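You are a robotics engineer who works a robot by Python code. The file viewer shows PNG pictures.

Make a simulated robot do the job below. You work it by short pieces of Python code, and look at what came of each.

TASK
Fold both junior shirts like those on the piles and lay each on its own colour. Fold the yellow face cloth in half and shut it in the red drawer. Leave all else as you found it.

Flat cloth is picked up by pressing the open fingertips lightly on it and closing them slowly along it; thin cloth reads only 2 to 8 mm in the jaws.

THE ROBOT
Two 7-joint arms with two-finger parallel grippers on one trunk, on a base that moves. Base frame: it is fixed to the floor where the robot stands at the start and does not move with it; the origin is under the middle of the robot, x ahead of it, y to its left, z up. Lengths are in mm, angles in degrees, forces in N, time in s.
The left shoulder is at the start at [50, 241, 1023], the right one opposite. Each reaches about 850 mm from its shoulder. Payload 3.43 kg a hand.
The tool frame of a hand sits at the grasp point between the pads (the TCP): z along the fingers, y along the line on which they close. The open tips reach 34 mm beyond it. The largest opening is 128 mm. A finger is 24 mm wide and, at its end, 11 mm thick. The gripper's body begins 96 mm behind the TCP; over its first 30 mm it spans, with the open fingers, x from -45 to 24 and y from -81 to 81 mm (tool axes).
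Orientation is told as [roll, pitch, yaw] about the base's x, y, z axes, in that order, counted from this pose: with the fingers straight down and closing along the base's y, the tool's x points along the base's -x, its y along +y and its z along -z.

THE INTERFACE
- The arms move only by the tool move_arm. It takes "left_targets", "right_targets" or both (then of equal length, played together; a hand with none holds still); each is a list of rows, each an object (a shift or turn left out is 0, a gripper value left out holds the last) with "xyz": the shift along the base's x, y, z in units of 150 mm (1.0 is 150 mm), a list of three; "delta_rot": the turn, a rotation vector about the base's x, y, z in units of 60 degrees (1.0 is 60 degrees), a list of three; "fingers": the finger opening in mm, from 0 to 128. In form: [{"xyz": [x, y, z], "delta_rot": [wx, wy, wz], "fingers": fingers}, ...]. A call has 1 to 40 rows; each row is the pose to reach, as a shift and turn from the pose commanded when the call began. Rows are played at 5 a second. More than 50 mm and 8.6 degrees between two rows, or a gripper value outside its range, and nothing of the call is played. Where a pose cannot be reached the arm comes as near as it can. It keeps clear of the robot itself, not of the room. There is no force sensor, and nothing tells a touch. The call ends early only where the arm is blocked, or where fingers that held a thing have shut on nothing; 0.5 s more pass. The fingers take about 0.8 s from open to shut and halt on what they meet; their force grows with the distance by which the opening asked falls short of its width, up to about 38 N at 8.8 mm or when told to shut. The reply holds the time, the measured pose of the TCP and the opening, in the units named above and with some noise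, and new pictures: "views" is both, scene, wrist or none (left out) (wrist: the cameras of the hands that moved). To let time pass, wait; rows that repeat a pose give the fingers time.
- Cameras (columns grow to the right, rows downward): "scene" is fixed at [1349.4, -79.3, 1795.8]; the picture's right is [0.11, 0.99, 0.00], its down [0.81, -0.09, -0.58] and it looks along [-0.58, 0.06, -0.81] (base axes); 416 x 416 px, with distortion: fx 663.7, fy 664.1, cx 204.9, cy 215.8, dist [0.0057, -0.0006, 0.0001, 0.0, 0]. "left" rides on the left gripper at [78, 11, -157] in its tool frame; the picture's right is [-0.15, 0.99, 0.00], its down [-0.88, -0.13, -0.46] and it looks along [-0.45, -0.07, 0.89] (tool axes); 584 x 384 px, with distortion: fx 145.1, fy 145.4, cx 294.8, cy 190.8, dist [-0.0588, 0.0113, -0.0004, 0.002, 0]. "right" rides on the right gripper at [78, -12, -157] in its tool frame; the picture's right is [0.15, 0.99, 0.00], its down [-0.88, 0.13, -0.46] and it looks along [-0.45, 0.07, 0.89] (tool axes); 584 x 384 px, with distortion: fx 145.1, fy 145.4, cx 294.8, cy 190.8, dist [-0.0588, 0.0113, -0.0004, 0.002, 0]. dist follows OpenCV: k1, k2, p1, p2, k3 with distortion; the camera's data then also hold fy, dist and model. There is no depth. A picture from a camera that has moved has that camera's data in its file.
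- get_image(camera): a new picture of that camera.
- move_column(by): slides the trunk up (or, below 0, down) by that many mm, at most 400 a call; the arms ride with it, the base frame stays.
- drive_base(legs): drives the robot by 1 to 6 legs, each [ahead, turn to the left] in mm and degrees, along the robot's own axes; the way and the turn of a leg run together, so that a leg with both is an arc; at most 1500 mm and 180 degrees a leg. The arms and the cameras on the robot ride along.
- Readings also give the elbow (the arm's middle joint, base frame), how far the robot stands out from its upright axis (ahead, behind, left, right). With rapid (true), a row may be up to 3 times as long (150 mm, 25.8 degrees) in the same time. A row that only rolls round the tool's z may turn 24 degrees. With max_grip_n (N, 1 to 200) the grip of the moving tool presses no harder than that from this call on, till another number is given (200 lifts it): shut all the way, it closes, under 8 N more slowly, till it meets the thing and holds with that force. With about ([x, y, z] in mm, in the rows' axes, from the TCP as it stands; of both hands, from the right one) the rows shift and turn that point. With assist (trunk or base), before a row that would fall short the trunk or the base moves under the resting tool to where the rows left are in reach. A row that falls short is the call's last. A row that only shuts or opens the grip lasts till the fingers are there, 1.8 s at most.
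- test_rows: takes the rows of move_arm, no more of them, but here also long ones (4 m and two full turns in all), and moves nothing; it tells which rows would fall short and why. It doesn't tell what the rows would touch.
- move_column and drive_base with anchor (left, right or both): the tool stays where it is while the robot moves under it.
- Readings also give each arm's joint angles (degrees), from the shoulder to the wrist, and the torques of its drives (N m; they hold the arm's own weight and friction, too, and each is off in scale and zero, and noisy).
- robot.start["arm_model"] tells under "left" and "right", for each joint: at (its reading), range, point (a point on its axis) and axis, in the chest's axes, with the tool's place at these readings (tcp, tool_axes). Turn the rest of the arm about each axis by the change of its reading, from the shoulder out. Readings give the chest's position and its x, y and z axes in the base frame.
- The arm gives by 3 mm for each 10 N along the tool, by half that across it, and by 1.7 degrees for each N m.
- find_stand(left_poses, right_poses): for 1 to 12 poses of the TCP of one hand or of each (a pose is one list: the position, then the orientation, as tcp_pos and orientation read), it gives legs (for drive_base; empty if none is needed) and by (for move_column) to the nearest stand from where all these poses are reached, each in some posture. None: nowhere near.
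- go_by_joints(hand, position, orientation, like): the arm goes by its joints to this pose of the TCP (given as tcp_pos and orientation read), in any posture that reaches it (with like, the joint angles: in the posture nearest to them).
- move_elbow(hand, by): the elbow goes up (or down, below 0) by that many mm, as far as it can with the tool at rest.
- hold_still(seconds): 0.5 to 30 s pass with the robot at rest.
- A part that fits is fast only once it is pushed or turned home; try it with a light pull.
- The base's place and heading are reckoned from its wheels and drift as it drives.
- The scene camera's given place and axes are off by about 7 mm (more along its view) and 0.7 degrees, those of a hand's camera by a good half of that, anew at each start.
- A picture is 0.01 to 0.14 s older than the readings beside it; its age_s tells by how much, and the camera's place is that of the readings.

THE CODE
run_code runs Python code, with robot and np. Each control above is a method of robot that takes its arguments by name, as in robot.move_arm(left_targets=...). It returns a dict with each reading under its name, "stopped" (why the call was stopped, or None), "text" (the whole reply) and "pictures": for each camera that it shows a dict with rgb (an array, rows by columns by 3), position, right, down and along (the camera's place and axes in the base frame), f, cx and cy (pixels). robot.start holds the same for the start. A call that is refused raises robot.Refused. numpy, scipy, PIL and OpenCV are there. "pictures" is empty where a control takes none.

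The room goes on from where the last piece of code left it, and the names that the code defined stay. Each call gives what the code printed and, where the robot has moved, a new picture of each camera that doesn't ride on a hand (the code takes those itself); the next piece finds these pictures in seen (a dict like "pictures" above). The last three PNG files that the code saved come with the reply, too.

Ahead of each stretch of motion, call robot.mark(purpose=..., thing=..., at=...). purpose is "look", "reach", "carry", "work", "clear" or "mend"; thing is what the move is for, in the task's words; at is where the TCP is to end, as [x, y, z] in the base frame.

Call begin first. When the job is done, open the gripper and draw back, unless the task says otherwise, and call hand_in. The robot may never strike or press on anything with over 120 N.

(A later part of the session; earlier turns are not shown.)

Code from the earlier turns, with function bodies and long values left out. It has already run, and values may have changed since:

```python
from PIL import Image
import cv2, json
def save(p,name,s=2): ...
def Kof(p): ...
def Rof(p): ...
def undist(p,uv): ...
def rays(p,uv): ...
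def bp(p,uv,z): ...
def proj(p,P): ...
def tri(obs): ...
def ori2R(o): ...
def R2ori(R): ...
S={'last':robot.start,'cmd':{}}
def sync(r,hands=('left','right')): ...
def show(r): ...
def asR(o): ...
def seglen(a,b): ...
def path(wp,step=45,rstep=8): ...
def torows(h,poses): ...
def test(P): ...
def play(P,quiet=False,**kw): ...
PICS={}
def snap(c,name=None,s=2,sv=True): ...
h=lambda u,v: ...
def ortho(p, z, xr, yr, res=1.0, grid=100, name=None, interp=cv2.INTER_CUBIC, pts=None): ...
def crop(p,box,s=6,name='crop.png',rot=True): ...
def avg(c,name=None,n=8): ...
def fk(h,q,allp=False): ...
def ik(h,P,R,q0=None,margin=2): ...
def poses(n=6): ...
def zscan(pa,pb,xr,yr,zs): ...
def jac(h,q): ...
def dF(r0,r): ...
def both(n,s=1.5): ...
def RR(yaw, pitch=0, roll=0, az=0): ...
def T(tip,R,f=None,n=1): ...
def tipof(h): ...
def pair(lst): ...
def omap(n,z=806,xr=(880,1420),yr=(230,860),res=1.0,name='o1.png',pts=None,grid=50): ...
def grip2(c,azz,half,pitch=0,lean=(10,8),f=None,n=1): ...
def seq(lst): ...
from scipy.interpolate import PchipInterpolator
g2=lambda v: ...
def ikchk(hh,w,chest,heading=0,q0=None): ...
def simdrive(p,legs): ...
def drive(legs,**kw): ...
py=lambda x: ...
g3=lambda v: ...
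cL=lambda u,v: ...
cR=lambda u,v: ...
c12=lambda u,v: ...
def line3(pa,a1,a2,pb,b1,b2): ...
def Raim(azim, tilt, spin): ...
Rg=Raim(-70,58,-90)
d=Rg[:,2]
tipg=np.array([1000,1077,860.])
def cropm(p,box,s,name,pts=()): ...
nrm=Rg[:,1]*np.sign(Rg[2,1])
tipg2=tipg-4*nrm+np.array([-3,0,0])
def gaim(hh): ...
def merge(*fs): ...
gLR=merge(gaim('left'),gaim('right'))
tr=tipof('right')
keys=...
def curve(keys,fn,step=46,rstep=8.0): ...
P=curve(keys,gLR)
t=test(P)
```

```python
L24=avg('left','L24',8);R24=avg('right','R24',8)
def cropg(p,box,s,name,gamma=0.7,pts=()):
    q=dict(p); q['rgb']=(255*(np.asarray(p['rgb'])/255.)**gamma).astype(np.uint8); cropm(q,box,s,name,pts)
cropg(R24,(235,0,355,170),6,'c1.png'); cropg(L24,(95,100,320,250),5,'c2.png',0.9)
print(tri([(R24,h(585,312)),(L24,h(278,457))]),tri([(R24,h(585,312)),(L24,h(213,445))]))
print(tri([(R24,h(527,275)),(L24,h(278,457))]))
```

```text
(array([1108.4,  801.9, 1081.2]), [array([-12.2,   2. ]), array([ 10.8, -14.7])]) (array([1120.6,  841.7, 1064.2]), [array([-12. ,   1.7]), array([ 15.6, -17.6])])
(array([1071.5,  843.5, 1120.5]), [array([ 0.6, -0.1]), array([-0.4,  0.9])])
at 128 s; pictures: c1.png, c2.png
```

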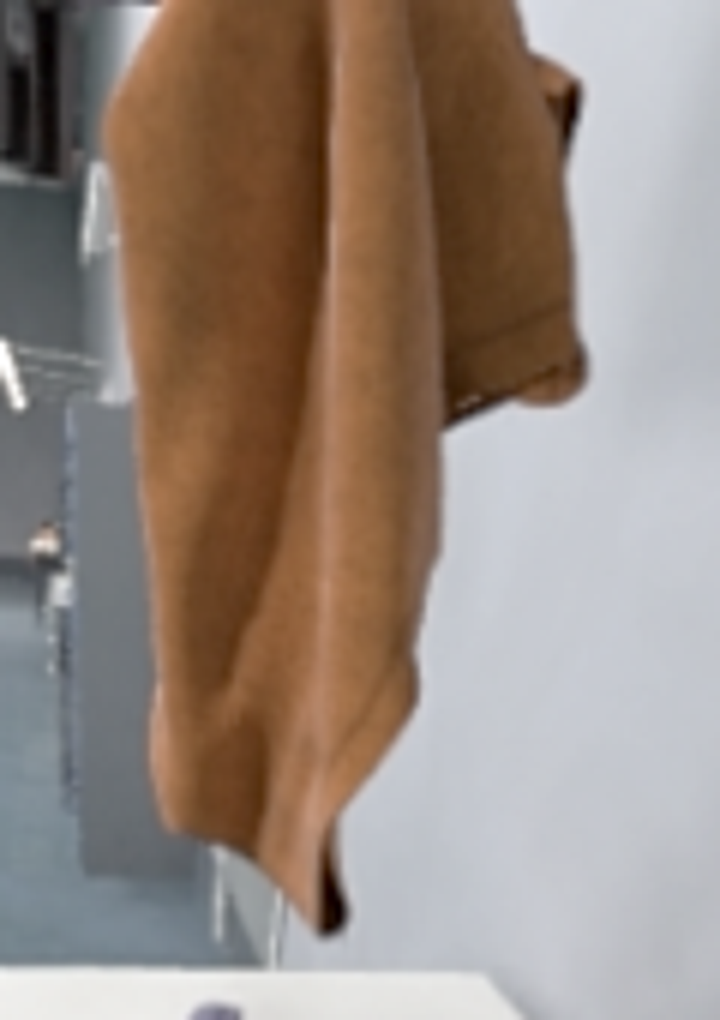

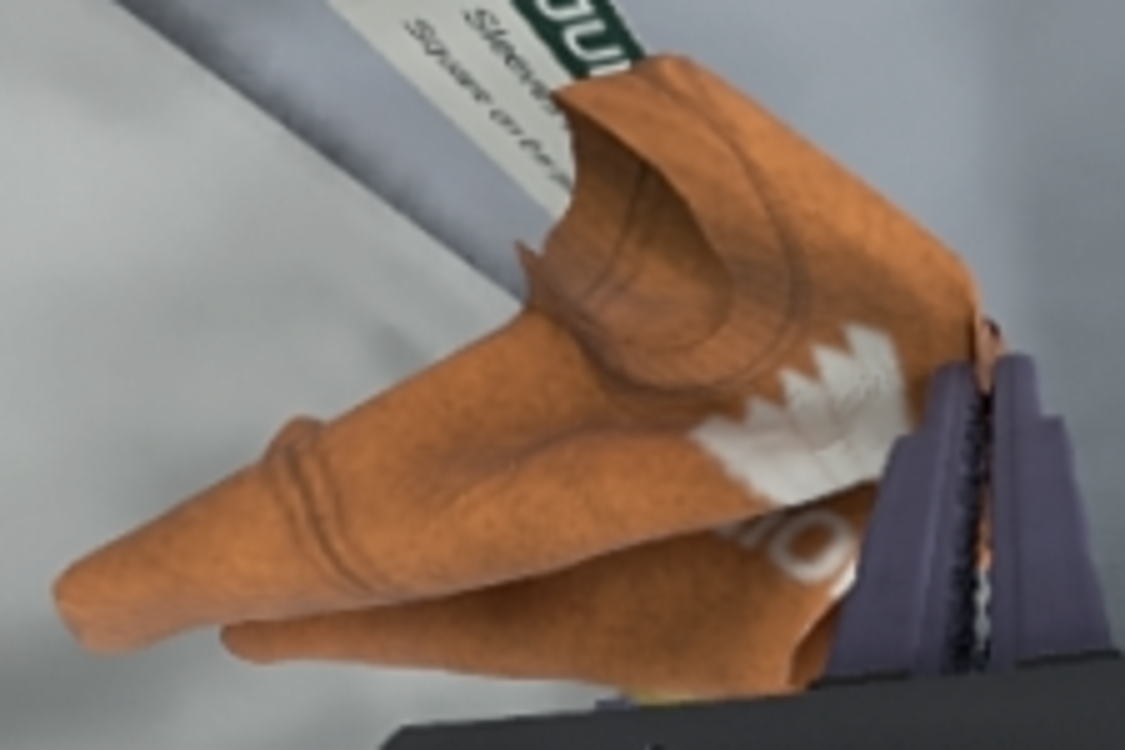

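```python
P=path({'right':[T([1105,725,1085],Raim(78,85,180),50,4)]}); t=test(P)
if 'every row' in t['text']:
    robot.mark(purpose='reach',thing='orange junior shirt: the lowest hem corner',at=[1110,790,1095])
    r=play(P); R25=avg('right','R25',6); cropg(R25,(200,0,390,200),5,'c1.png')
```

```text
4 rows: every row is in reach
t 129.4 stopped None base [629.1, 710.1, -2.5] chest [635.0, 711.8, 1123.2]
  left [1096.3, 883.5, 1401.2] [88.1, 0.0, -134.9] w 4.6 elb [803.0, 1230.0, 1204.0] q [127.7, 69.8, -73.8, 110.1, -72.9, 44.6, 105.4]
  right [1098.0, 692.0, 1088.1] [-3.0, 84.9, -105.0] w 51.0 elb [863.0, 240.0, 1030.0] q [62.1, 48.4, -57.8, 111.8, -53.1, 31.9, -47.7]
at 130 s; pictures: scene, c1.png
```

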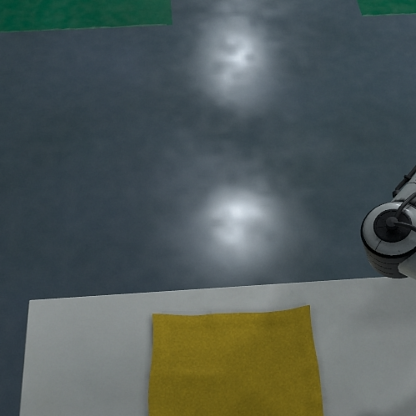

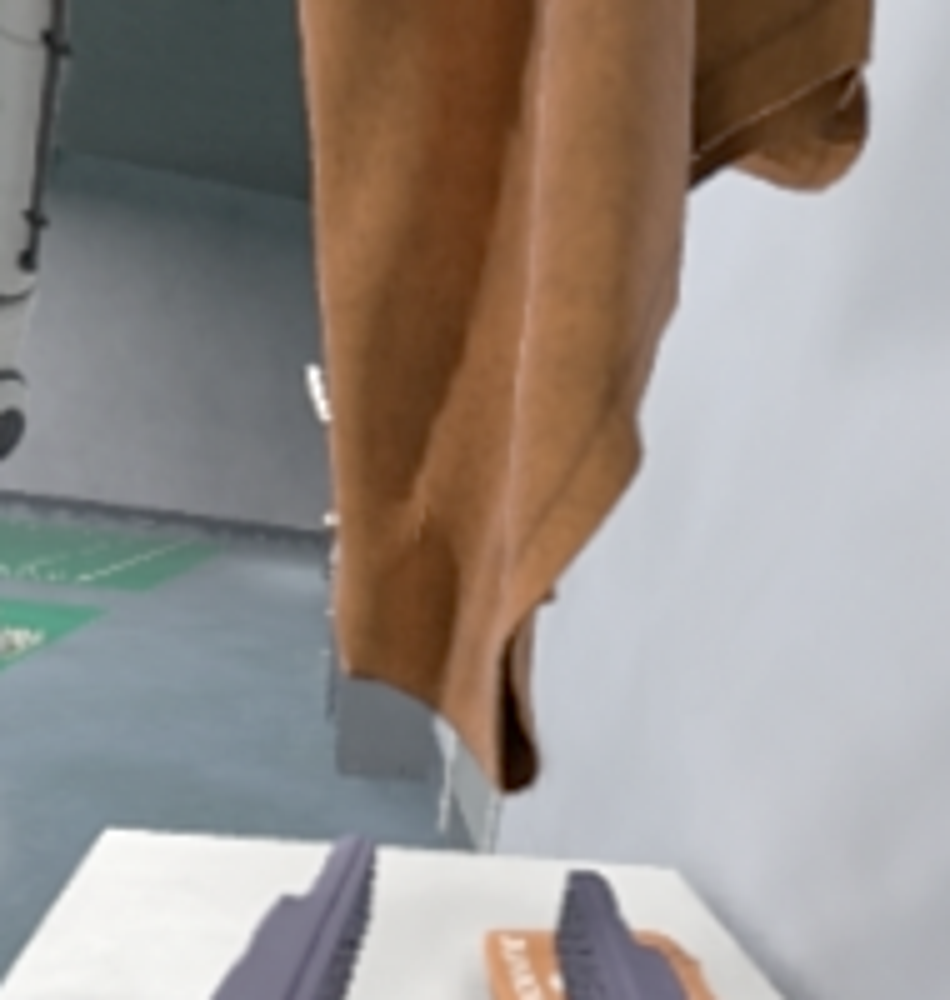

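```python
a25=lambda u,v:(200+u/5-.5,v/5-.5); a24=lambda u,v:(235+u/6-.5,v/6-.5); l24=lambda u,v:(95+u/5-.5,100+v/5-.5)
print('corner',tri([(R25,a25(500,790)),(R24,a24(318,932))]))
print('hem pt',tri([(R25,a25(640,460)),(R24,a24(418,695))]))
print('side pt',tri([(R25,a25(348,675)),(R24,a24(172,830))]),tri([(R25,a25(348,675)),(R24,a24(172,830)),(L24,l24(225,635))]))
print('dark lobe',tri([(R25,a25(522,793)),(R24,a24(332,937))]),tri([(R25,a25(522,793)),(L24,l24(60,600))]))
print('upper hem',tri([(R25,a25(866,65)),(R24,a24(575,355))]))
print(R25['position'],rays(R25,[a25(500,790)]),R24['position'],rays(R24,[a24(318,932)]))
ry=rays(R25,[a25(500,790)])[0]
pts=[R25['position']+ry*t for t in (240,270,300,330,360)]; print(np.array(pts))
cropg(L24,(95,100,320,280),5,'c2.png',0.9,pts); cropg(R24,(235,0,355,170),6,'c1.png',0.7,pts)
```

```text
corner (array([1129.5,  805.9, 1087.7]), [array([-0.1,  0.1]), array([ 0.1, -0.1])])
hem pt (array([1133. ,  745.5, 1195.3]), [array([-0.4,  0. ]), array([ 0.3, -0. ])])
side pt (array([1073.9,  868.1, 1111.5]), [array([-0.,  0.]), array([ 0., -0.])]) (array([1072.8,  842.1, 1118.4]), [array([ 0.2, -0.7]), array([1.2, 0.3]), array([-1.,  2.])])
dark lobe (array([1134.8,  798.3, 1089.2]), [array([-0.8,  0.4]), array([ 0.6, -0.3])]) (array([1120.8,  847.2, 1067.2]), [array([-14. ,   1.4]), array([ 13. , -15.7])])
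upper hem (array([1199.5,  811.5, 1301.1]), [array([-0.4, -0. ]), array([0.2, 0. ])])
[1055.3  547.8 1179.6] [[ 0.3  0.9 -0.3]] [1007.4  456.8 1234.4] [[ 0.3  0.9 -0.4]]
[[1118.3  766.1 1102.1]
 [1126.2  793.3 1092.5]
 [1134.   820.6 1082.8]
 [1141.9  847.9 1073.1]
 [1149.8  875.2 1063.4]]
at 130 s; pictures: c2.png, c1.png
```

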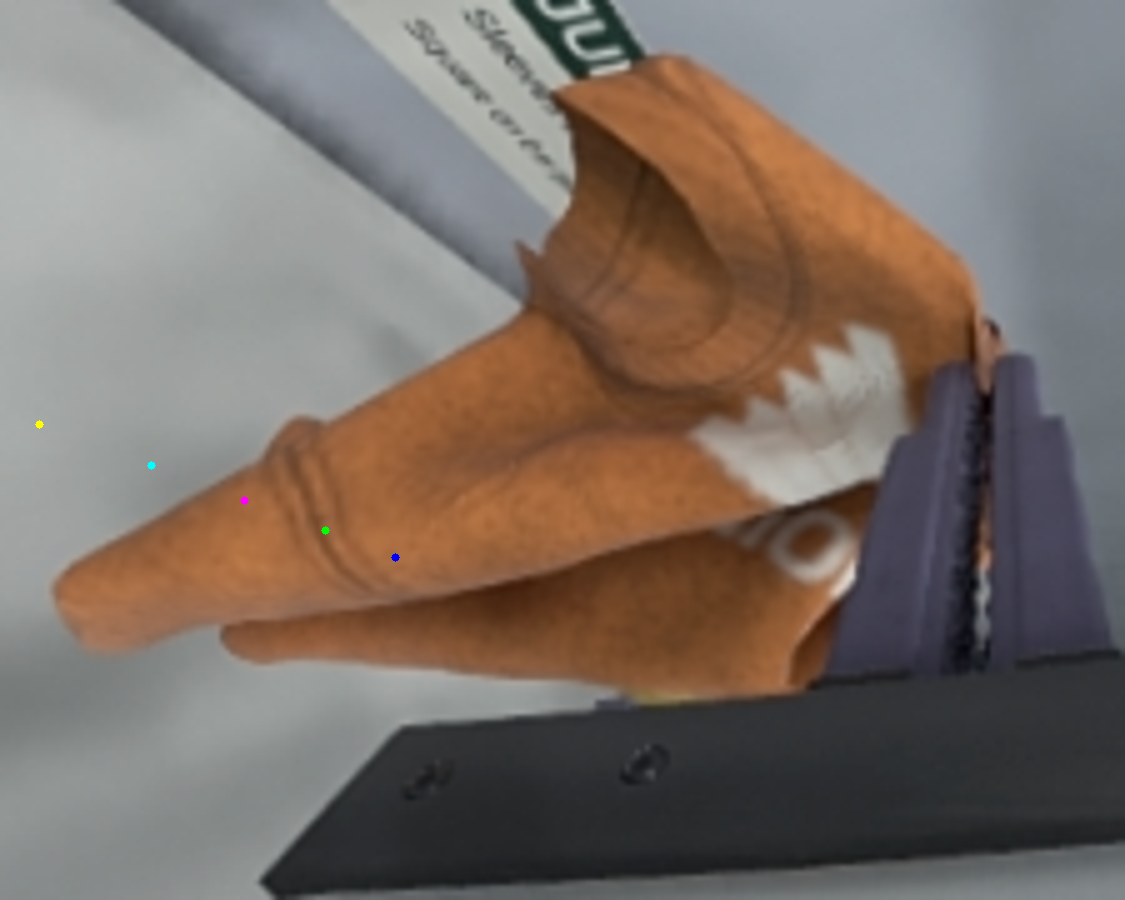

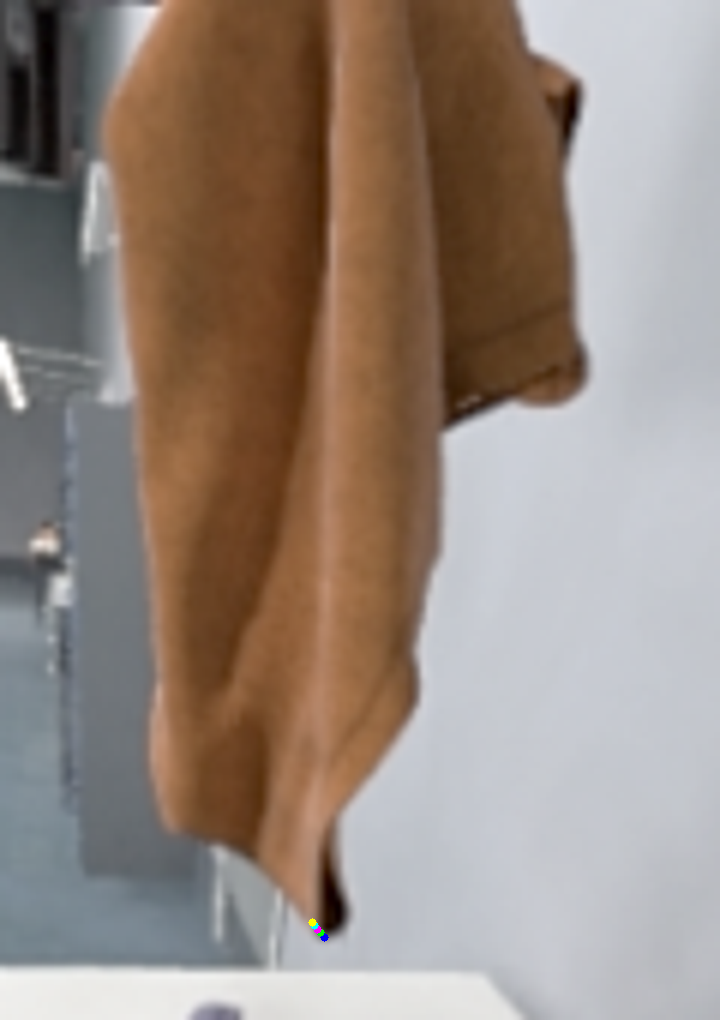

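```python
P=path({'right':[T([1138,775,1068],Raim(108,90,180),56,5)]}); t=test(P)
if 'every row' in t['text']:
    r=play(P); R26=avg('right','R26',6); cropg(R26,(200,0,390,200),5,'c1.png',0.7,pts)
```

```text
5 rows: every row is in reach
t 131.5 stopped None base [629.1, 710.1, -2.5] chest [634.9, 711.6, 1123.2]
  left [1096.1, 883.2, 1401.3] [88.1, 0.0, -134.9] w 4.6 elb [803.0, 1230.0, 1204.0] q [127.7, 69.8, -73.8, 110.1, -72.9, 44.6, 105.4]
  right [1148.4, 742.7, 1068.1] [122.5, 89.7, 50.4] w 55.0 elb [955.0, 388.0, 1017.0] q [67.1, 15.6, -52.9, 58.4, -37.6, 79.0, -78.1]
at 132 s; pictures: scene, c1.png
```

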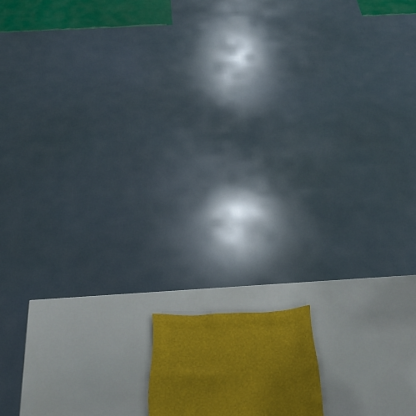

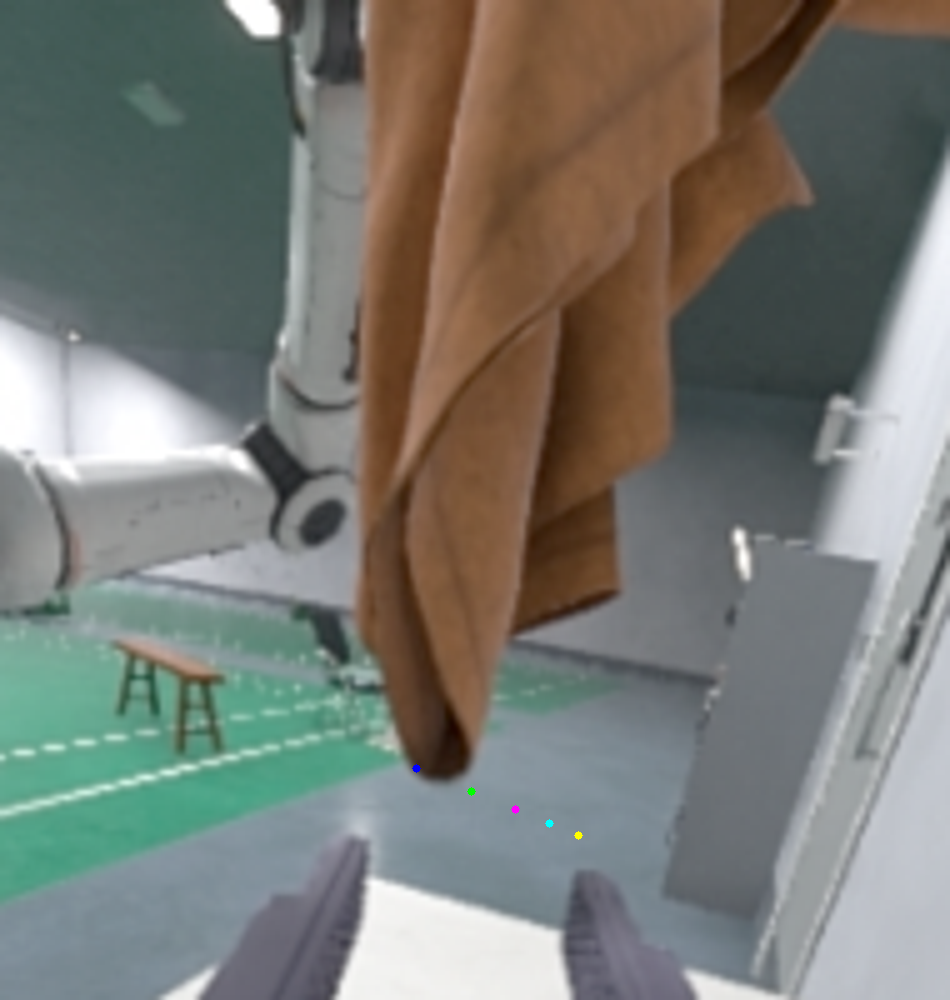

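```python
X,e=tri([(R26,a25(443,779)),(R25,a25(515,793)),(R24,a24(328,937))]); print(X,e)
print(tri([(R26,a25(470,750)),(R25,a25(538,770))]),tri([(R26,a25(405,750)),(R25,a25(490,775))]))
print('hem up',tri([(R26,a25(716,140)),(R25,a25(678,300))]))
```

```text
[1123.8  772.6 1099.3] [array([0.1, 0. ]), array([-1. , -0.1]), array([0.6, 0.1])]
(array([1130.9,  769.3, 1108.8]), [array([-0. ,  0.1]), array([ 0. , -0.1])]) (array([1114.4,  766.8, 1106.3]), [array([ 0.1, -0.2]), array([-0. ,  0.2])])
hem up (array([1156. ,  798.5, 1240.1]), [array([-0.5,  1. ]), array([ 0.4, -0.6])])
at 132 s; pictures: none, as the robot has not moved
```

```python
Rr_=Raim(108,90,180)
P=path({'right':[T([1120,793,1085],Rr_,64,1),T([1117,797,1118],Rr_,64,2),T([1117,797,1118],Rr_,0,1)]})
robot.mark(purpose='reach',thing='orange junior shirt: the lowest hem corner',at=list(P['right'][-1][0]))
r=play(P); R27=avg('right','R27',3); cropg(R27,(200,20,390,250),4,'c1.png',0.7)
```

```text
t 134.2 stopped None base [629.2, 710.1, -2.5] chest [635.0, 711.8, 1123.2]
  left [1095.9, 883.8, 1401.2] [88.1, 0.0, -134.9] w 4.6 elb [803.0, 1231.0, 1204.0] q [127.7, 69.9, -73.8, 110.1, -72.9, 44.6, 105.4]
  right [1127.5, 764.9, 1118.1] [105.4, 89.9, 33.2] w 2.6 elb [958.0, 384.0, 1030.0] q [69.7, 16.4, -52.5, 67.3, -38.0, 72.5, -70.1]
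at 135 s; pictures: scene, c1.png
```

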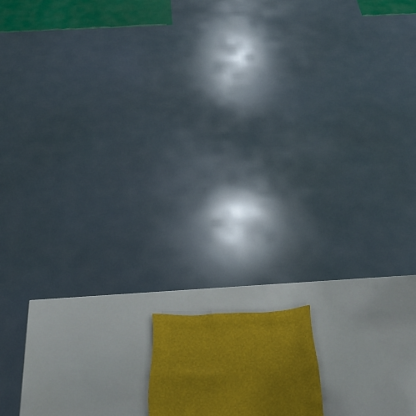

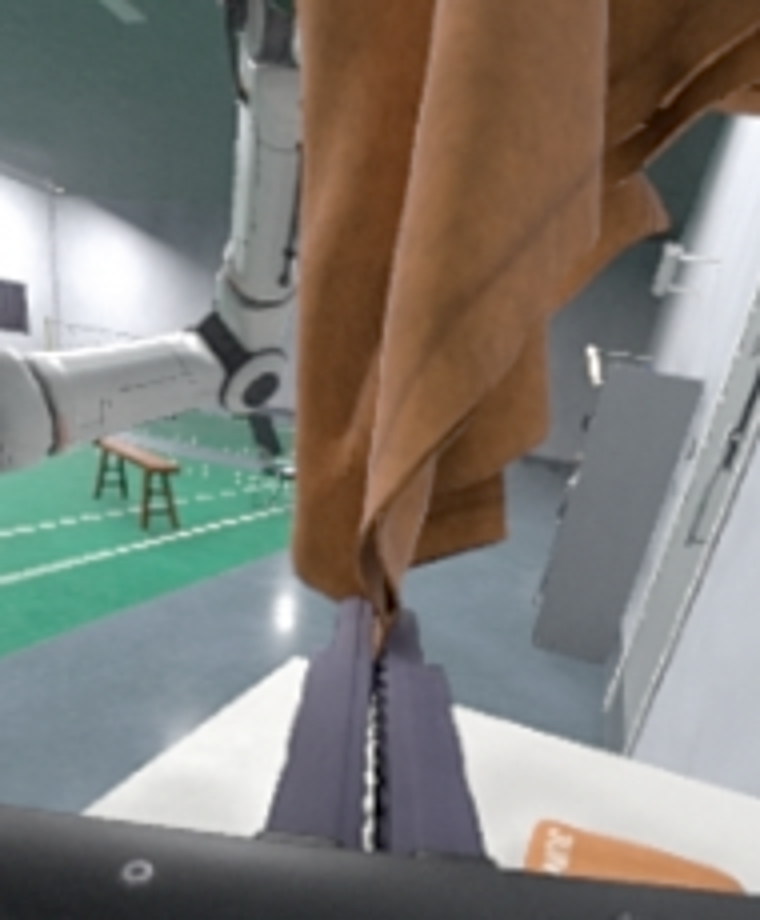

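```python
keys=[(0,[1120,860,1400,-45,88,-90,0, 1117,797,1118,108,90,180,0]),
      (5,[1110,890,1310,-52,88,-125,0, 1120,700,1195,95,90,155,0]),
      (10,[1100,865,1210,-60,88,-165,0, 1120,665,1320,75,90,115,0]),
      (13,[1095,880,1170,-64,87,-178,45, 1120,660,1365,68,90,100,0]),
      (17,[1075,925,1120,-68,85,-180,55, 1120,655,1395,62,90,90,0])]
P=curve(keys,gLR); t=test(P)
if 'every row' in t['text']:
    robot.mark(purpose='work',thing='orange junior shirt: hang it by its hem corner',at=list(P['right'][-1][0]))
    r=play(P); snap('left','L28');snap('right','R28')
```

```text
18 rows: every row is in reach
t 138.7 stopped None base [629.2, 710.1, -2.5] chest [635.0, 711.8, 1124.2]
  left [1062.8, 956.6, 1123.1] [0.5, 85.1, 112.5] w 55.0 elb [688.0, 1260.9, 1123.0] q [93.5, 97.7, -89.5, 115.7, -8.7, 48.2, -80.5]
  right [1103.7, 625.0, 1395.1] [-90.1, 0.2, 152.0] w 2.6 elb [824.0, 222.0, 1239.0] q [125.0, 54.2, -83.2, 100.5, -42.3, 30.4, 74.1]
at 141 s; pictures: scene, L28.png, R28.png
```

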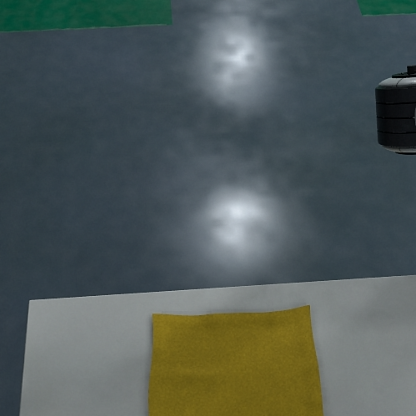

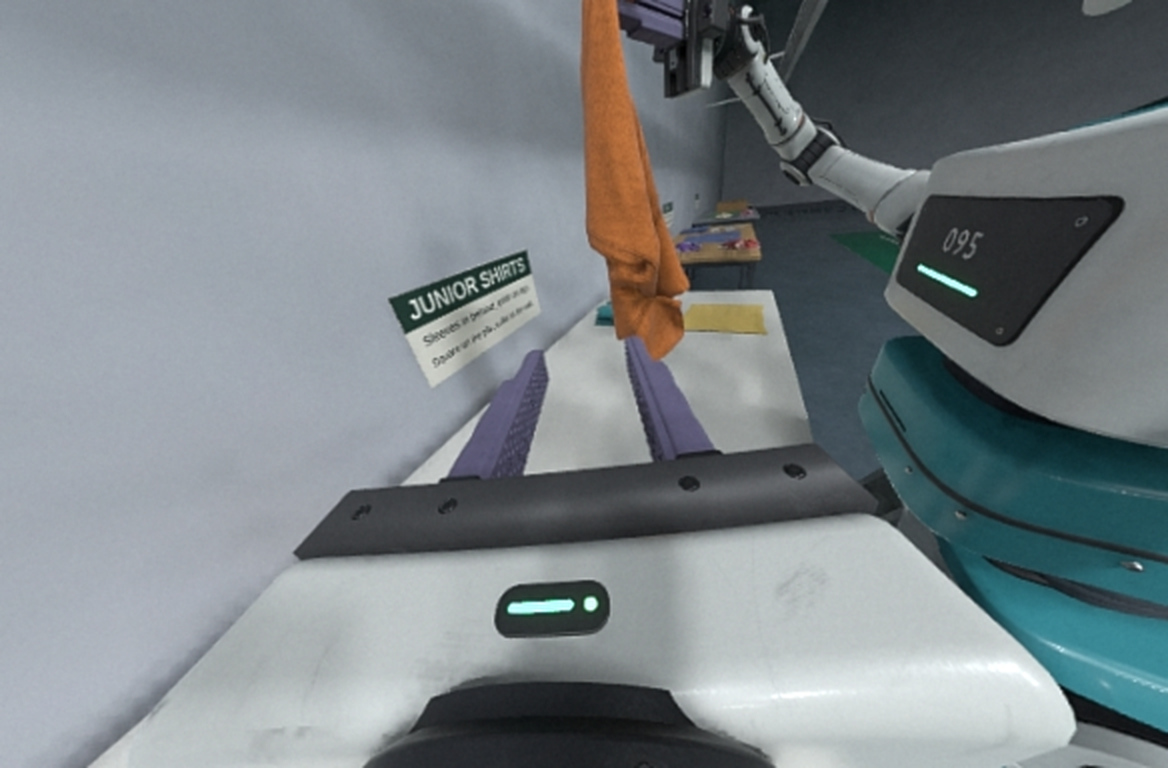

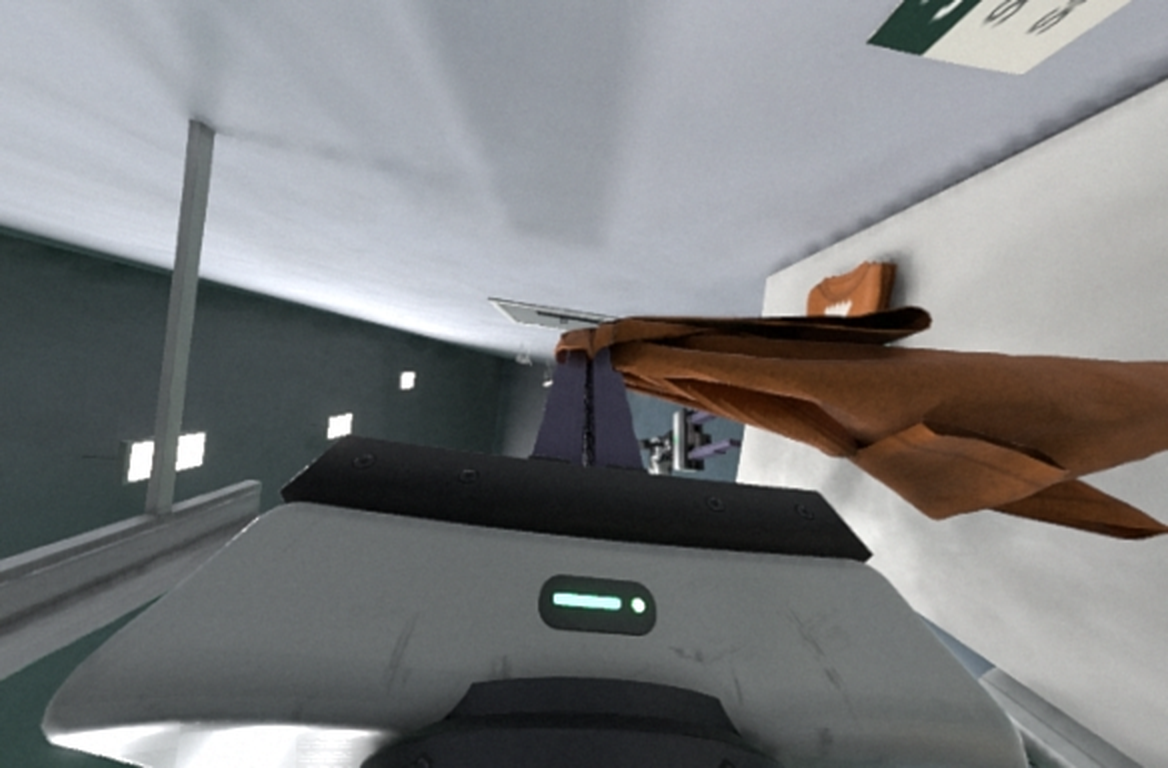

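```python
L28=avg('left','L28',10);R28=avg('right','R28',8)
cropg(L28,(265,0,365,190),6,'c1.png',0.9); cropg(R28,(265,135,584,285),4,'c2.png',0.6)
print('lobe',tri([(L28,h(589,245)),(R28,h(930,318))]))
print('bottom',tri([(L28,h(657,359)),(R28,h(1167,533))]))
print('slv',tri([(L28,h(690,290)),(R28,h(938,519))]))
```

```text
lobe (array([1183.2,  630.9, 1156.1]), [array([0.7, 0.3]), array([-1. , -1.3])])
bottom (array([1066.3,  631.1,  960.8]), [array([ 5.1, -0.4]), array([ -6.1, -13.4])])
slv (array([1028.7,  657.7, 1087.9]), [array([ 0.3, -0.1]), array([ 0. , -0.5])])
at 144 s; pictures: c1.png, c2.png
```

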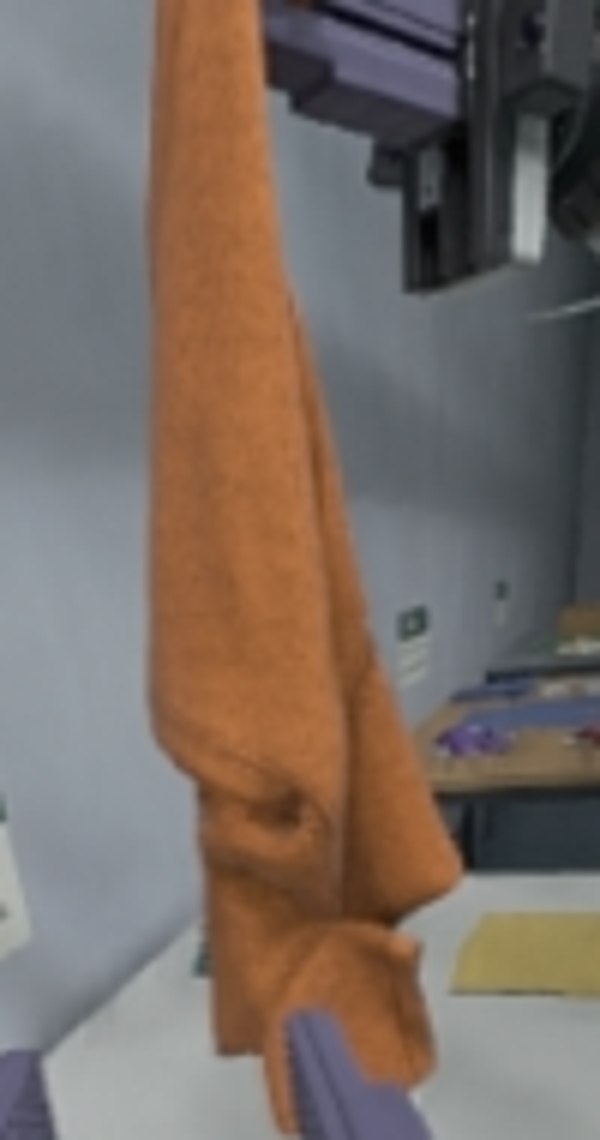

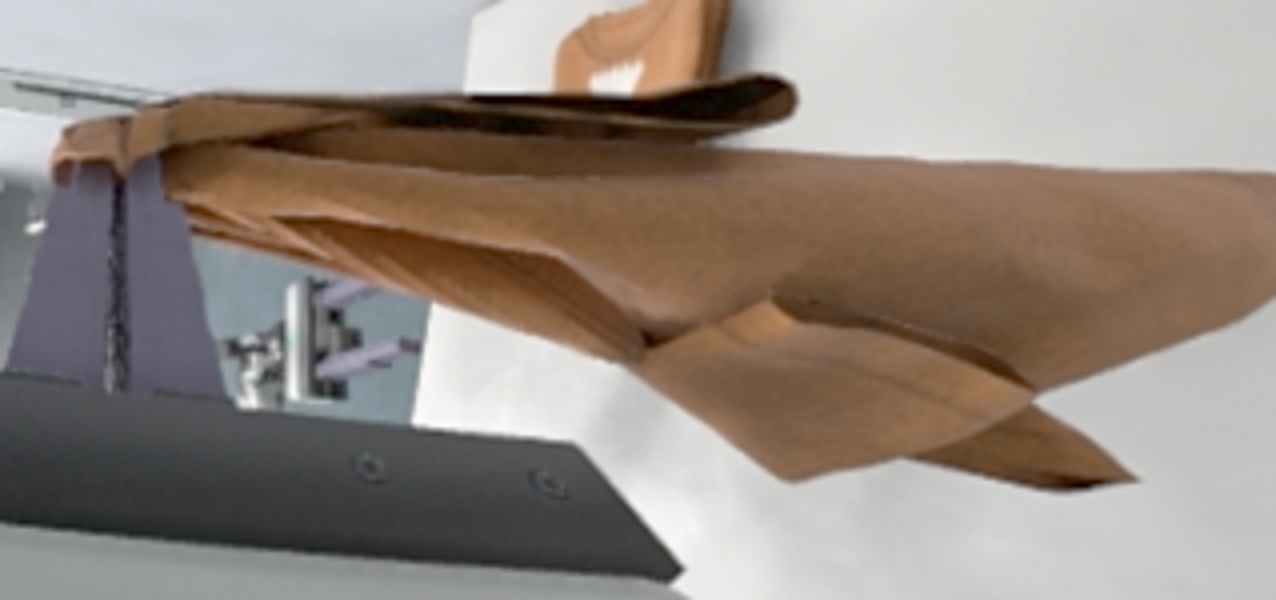

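```python
show(S['last'])
L28=avg('left','L28',16);R28=avg('right','R28',16)
def enh(p,box,s,name,rot=0,pts=()):
    a=np.asarray(p['rgb']).astype(np.float32)[box[1]:box[3],box[0]:box[2]]
    a=cv2.resize(a,None,fx=s,fy=s,interpolation=cv2.INTER_CUBIC).clip(1,255)
    g=np.log(a.mean(2)); lo=cv2.GaussianBlur(g,(0,0),6*s)
    k=np.exp((g-lo)*1.0+0.6*(np.log(120)-lo))
    im=(a*k[...,None]).clip(0,255).astype(np.uint8)
    for i,q in enumerate(pts):
        u=proj(p,q)[0]; cv2.circle(im,(int((u[0]+.5-box[0])*s),int((u[1]+.5-box[1])*s)),4,[(0,0,255),(0,255,0),(255,0,255),(0,255,255),(255,255,0)][i%5],-1)
    Image.fromarray(im).rotate(rot,expand=True).save(name)
enh(L28,(280,70,355,190),9,'c1.png'); enh(R28,(270,140,584,280),4,'c2.png')
for nm,a,b in (('A',(690,290),(938,519)),('lobe',(589,243),(929,318))):
    print(nm,tri([(L28,h(*a)),(R28,h(*b))]))
```

```text
t 138.7 stopped None base [629.2, 710.1, -2.5] chest [635.0, 711.8, 1124.2]
  left [1062.8, 956.6, 1123.1] [0.5, 85.1, 112.5] w 55.0 elb [688.0, 1260.9, 1123.0] q [93.5, 97.7, -89.5, 115.7, -8.7, 48.2, -80.5]
  right [1103.7, 625.0, 1395.1] [-90.1, 0.2, 152.0] w 2.6 elb [824.0, 222.0, 1239.0] q [125.0, 54.2, -83.2, 100.5, -42.3, 30.4, 74.1]
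A (array([1028.7,  657.7, 1087.9]), [array([ 0.3, -0.1]), array([ 0. , -0.5])])
lobe (array([1182.8,  629.9, 1158.7]), [array([0.8, 0.3]), array([-1.2, -1.5])])
at 144 s; pictures: c1.png, c2.png
```

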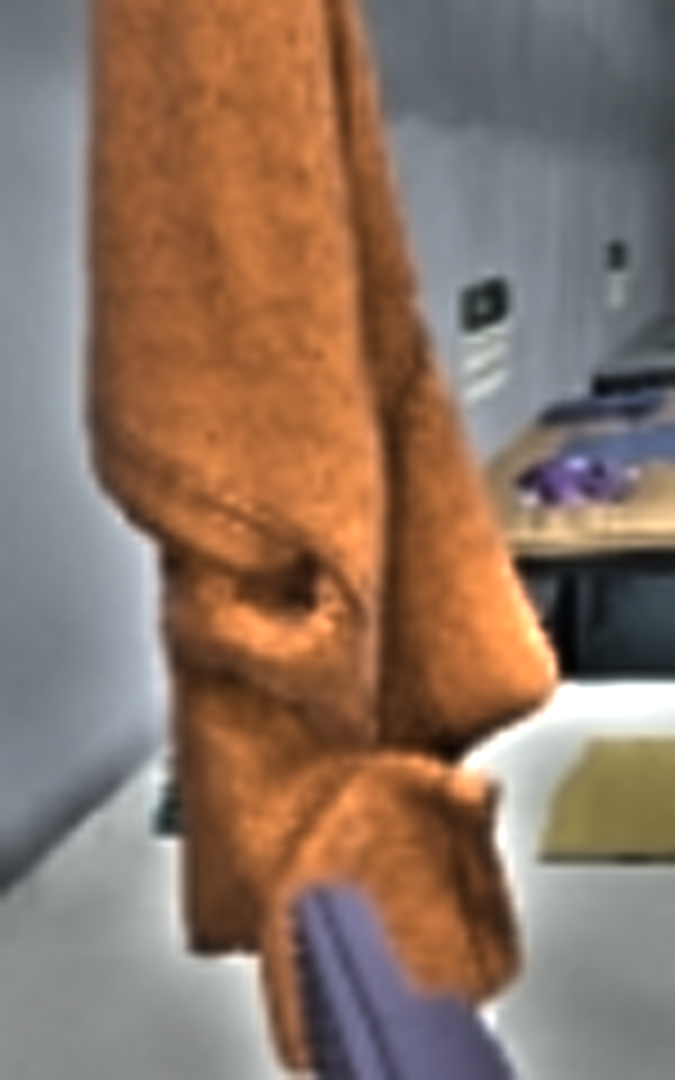

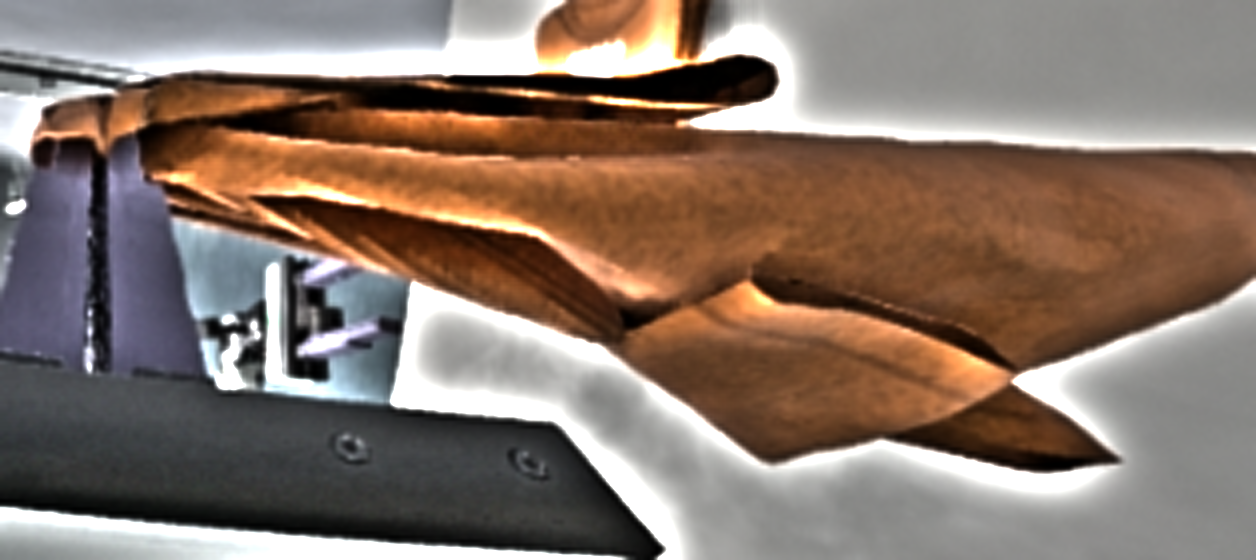

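```python
P=path({'left':[T([1190,735,1120],Raim(-88,88,-180),55,6)]}); t=test(P)
if 'every row' in t['text']:
    robot.mark(purpose='reach',thing='orange junior shirt: the other hem corner',at=[1183,660,1165])
    r=play(P); L29=avg('left','L29',10); cropg(L29,(230,0,400,230),5,'c1.png',0.9); enh(L29,(230,0,400,230),5,'c2.png')
```

```text
6 rows: every row is in reach
t 145.7 stopped None base [629.1, 710.1, -2.5] chest [634.8, 711.9, 1123.3]
  left [1189.0, 768.8, 1121.2] [-7.0, 87.9, 84.9] w 55.0 elb [924.0, 1161.0, 1123.0] q [89.8, 48.7, -88.6, 81.3, -3.8, 53.1, -87.1]
  right [1103.5, 624.8, 1395.0] [-90.1, 0.3, 152.0] w 2.6 elb [824.0, 222.0, 1238.0] q [124.9, 54.1, -83.0, 100.2, -42.2, 30.7, 73.9]
at 146 s; pictures: scene, c1.png, c2.png
```

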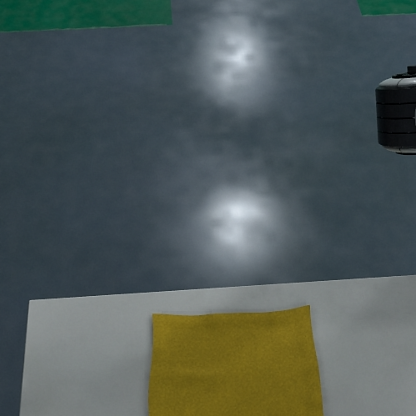

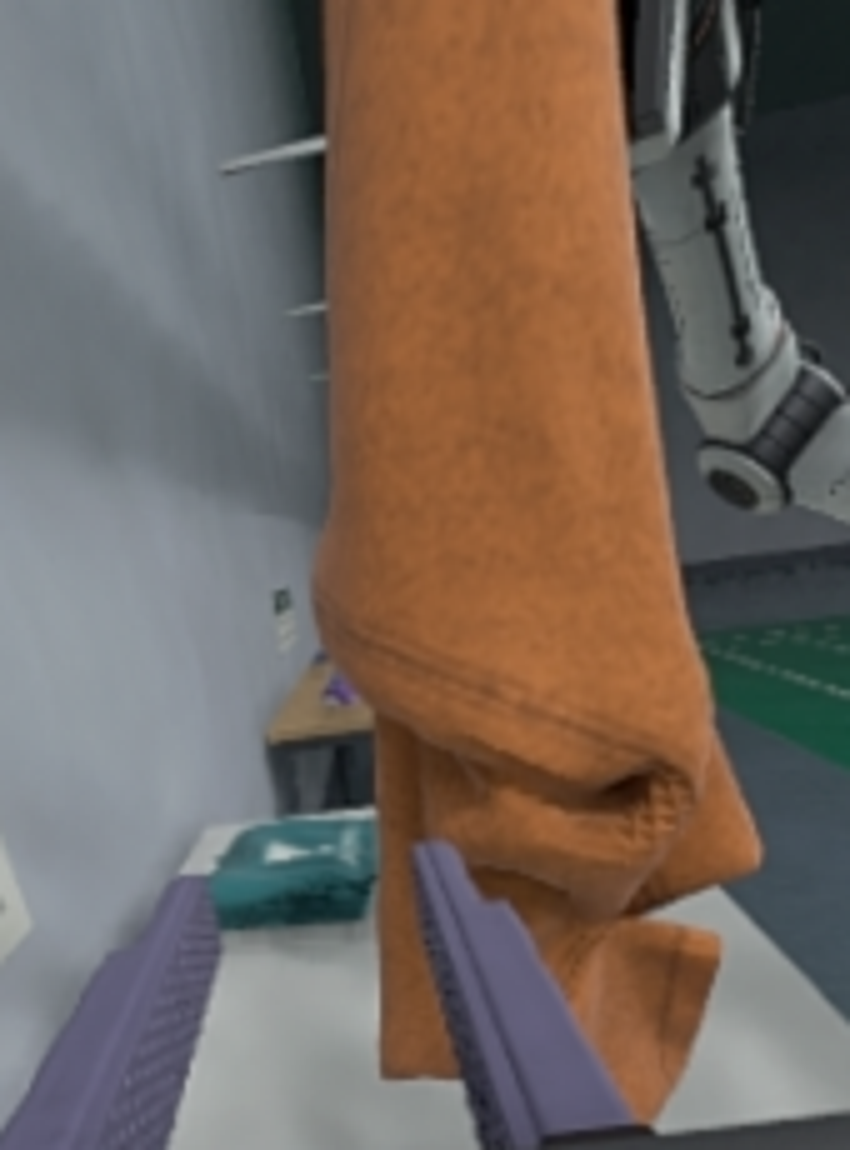

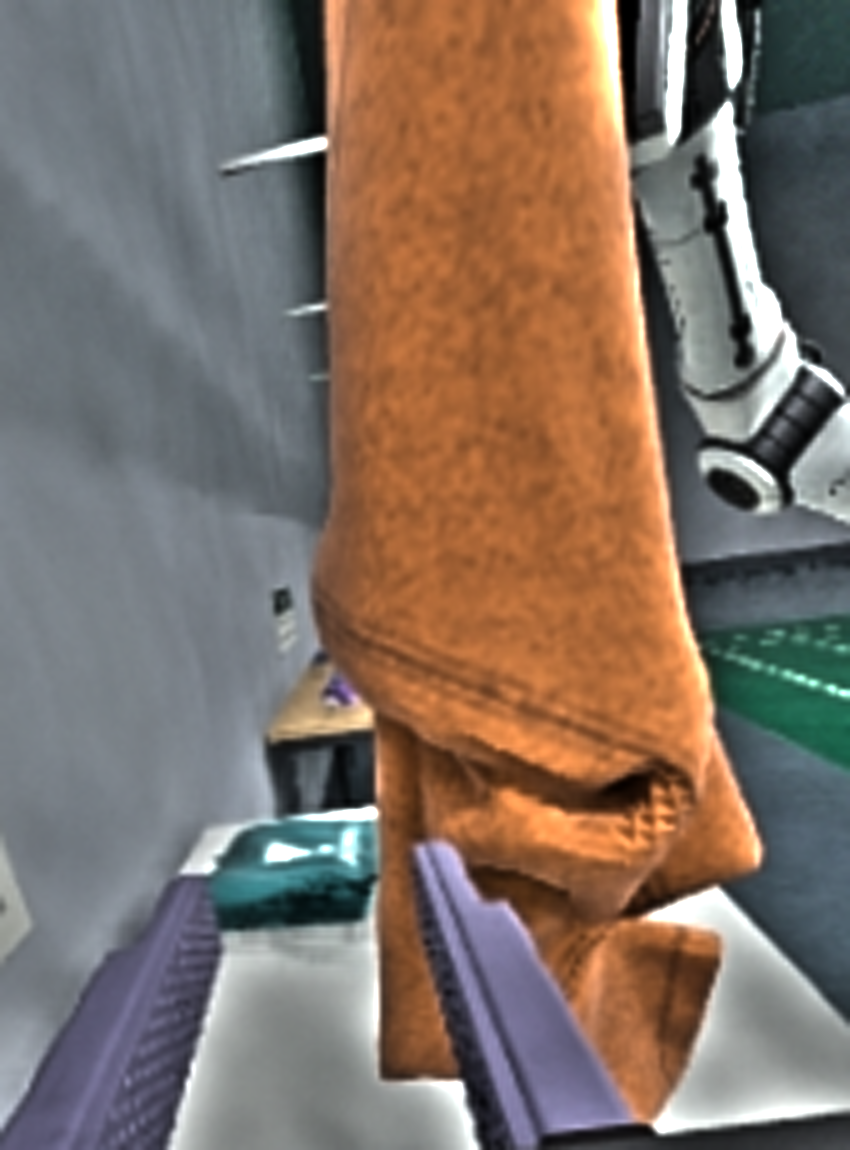

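```python
R29=avg('right','R29',12)
e28=lambda u,v:(270+u/4-.5,140+v/4-.5); a29=lambda u,v:(230+u/5-.5,v/5-.5)
G=tipof('right')
A_=tri([(R29,e28(770,462)),(L29,a29(762,865))]);print('A',A_)
for nm,uv in (('c1',(1015,375)),('c2',(750,280)),('c3',(625,330)),('c4',(540,235)),('c5',(1120,462))):
    ry=rays(R29,[e28(*uv)])[0]
    print(nm,[(np.round(R29['position']+ry*t).astype(int).tolist(),int(np.linalg.norm(R29['position']+ry*t-G))) for t in (240,280,320,360,400,480)])
print(line3(R29,e28(770,462),e28(1015,375),L29,a29(762,865),a29(625,915)))
print('sleeve corner',tri([(R29,e28(1120,462)),(L29,a29(720,935))]))
cropg(R29,(270,140,584,280),4,'c1.png',0.6)
```

```text
A (array([1031.4,  670.7, 1081.5]), [array([ 0.8, -0.8]), array([ 1.1, -0.4])])
c1 [([1090, 556, 1192], 227), ([1089, 574, 1156], 253), ([1087, 592, 1121], 283), ([1086, 610, 1085], 315), ([1085, 628, 1049], 348), ([1082, 663, 978], 419)]
c2 [([1105, 591, 1213], 193), ([1106, 615, 1181], 218), ([1107, 638, 1149], 247), ([1108, 662, 1116], 278), ([1109, 686, 1084], 312), ([1111, 733, 1020], 383)]
c3 [([1085, 611, 1230], 174), ([1083, 638, 1200], 199), ([1081, 665, 1171], 227), ([1078, 691, 1141], 259), ([1076, 718, 1112], 293), ([1072, 772, 1053], 365)]
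c4 [([1112, 628, 1247], 150), ([1114, 658, 1221], 174), ([1116, 688, 1194], 203), ([1119, 718, 1168], 235), ([1121, 747, 1141], 270), ([1125, 807, 1088], 342)]
c5 [([1076, 547, 1189], 237), ([1073, 563, 1152], 263), ([1069, 579, 1116], 293), ([1065, 595, 1079], 325), ([1062, 611, 1043], 359), ([1054, 644, 970], 429)]
[[1029.7  671.1 1082.4]
 [1084.5  631.5 1041.4]]
sleeve corner (array([1043.1,  626.6, 1025.9]), [array([-12.2,   8.7]), array([-8.4,  1.3])])
at 146 s; pictures: c1.png
```

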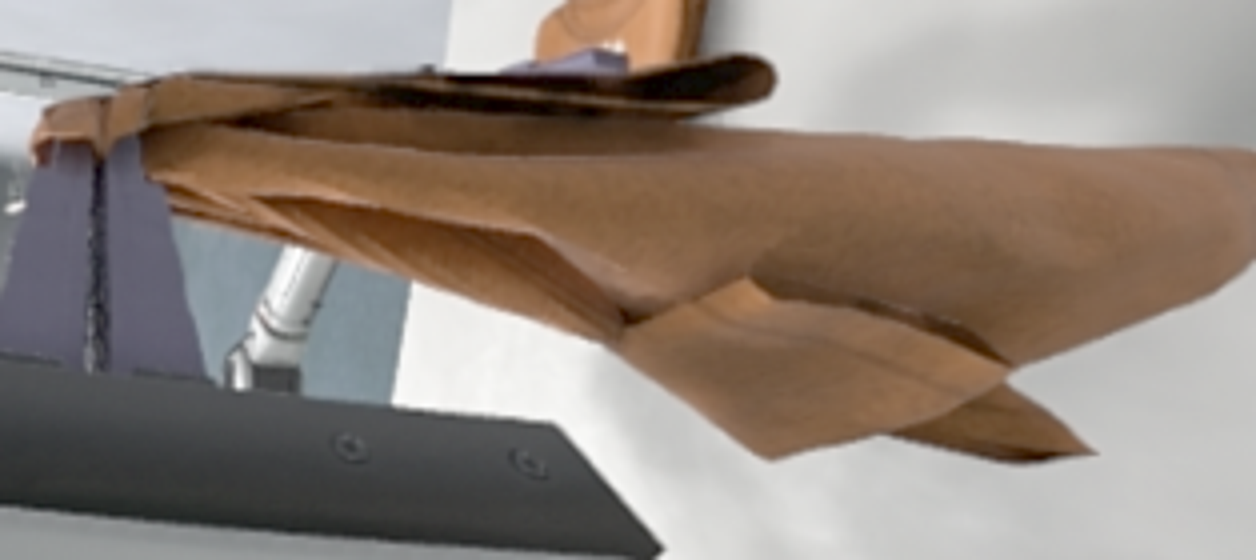

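```python
e28L=lambda u,v:(280+u/9-.5,70+v/9-.5)
print('curl',tri([(L28,e28L(310,575)),(L29,a29(660,775))]))
print('lobe L/L',tri([(L28,e28L(92,450)),(L29,a29(315,600))]))
print('lobe L/R',tri([(R29,e28(765,62)),(L29,a29(316,600))]),tri([(R29,e28(775,88)),(L29,a29(330,650))]),tri([(R29,e28(690,120)),(L29,a29(375,712))]))
print('far hem corner',tri([(L28,e28L(190,950)),(L29,a29(383,1078))]))
print('slv corner',tri([(L28,e28L(497,785)),(L29,a29(720,935))]))
# epipolar lines of points of the hem edge (left view) in the right view
im=cv2.resize((255*(R29['rgb']/255.)**0.5).astype(np.uint8)[140:200,380:500],None,fx=10,fy=10,interpolation=cv2.INTER_CUBIC)
for k,uv in enumerate([(314,590),(330,650),(375,712),(450,745)]):
    ry=rays(L29,[a29(*uv)])[0]
    for t in range(230,340,10):
        q=L29['position']+ry*t; u=proj(R29,q)[0]; pt=(int((u[0]+.5-380)*10),int((u[1]+.5-140)*10))
        cv2.circle(im,pt,2,[(0,0,255),(0,200,0),(255,0,255),(0,200,200)][k],-1); cv2.putText(im,str(t),pt,0,0.35,[(0,0,255),(0,200,0),(255,0,255),(0,200,200)][k])
    print(uv,L29['position']+ry*260,L29['position']+ry*300)
Image.fromarray(im).save('c1.png')
```

```text
curl (array([1096.6,  730.6, 1139.9]), [array([ 0. , -0.2]), array([-0. ,  0.3])])
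lobe L/L (array([1182.7,  671.8, 1181.8]), [array([-1.1, -4.1]), array([2. , 7.2])])
lobe L/R (array([1182.2,  612.9, 1188.1]), [array([-1. , -3.8]), array([2.6, 0.6])]) (array([1178.7,  622.2, 1170.3]), [array([-0.7, -3.9]), array([2.8, 0.5])]) (array([1170.2,  661.8, 1153.9]), [array([0. , 0.3]), array([-0.3, -0. ])])
far hem corner (array([1186.2,  637.1,  973.3]), [array([-0.1,  0.1]), array([ 0.1, -0.2])])
slv corner (array([1053.7,  686.6, 1062.8]), [array([-0. ,  0.1]), array([ 0. , -0.1])])
(314, 590) [1184.6  664.  1195.3] [1186.7  624.1 1194. ]
(330, 650) [1182.1  665.2 1176.6] [1183.8  625.5 1172.3]
(375, 712) [1169.7  668.2 1155. ] [1169.5  628.9 1147.4]
(450, 745) [1145.7  672.5 1141.3] [1141.8  633.9 1131.6]
at 146 s; pictures: c1.png
```

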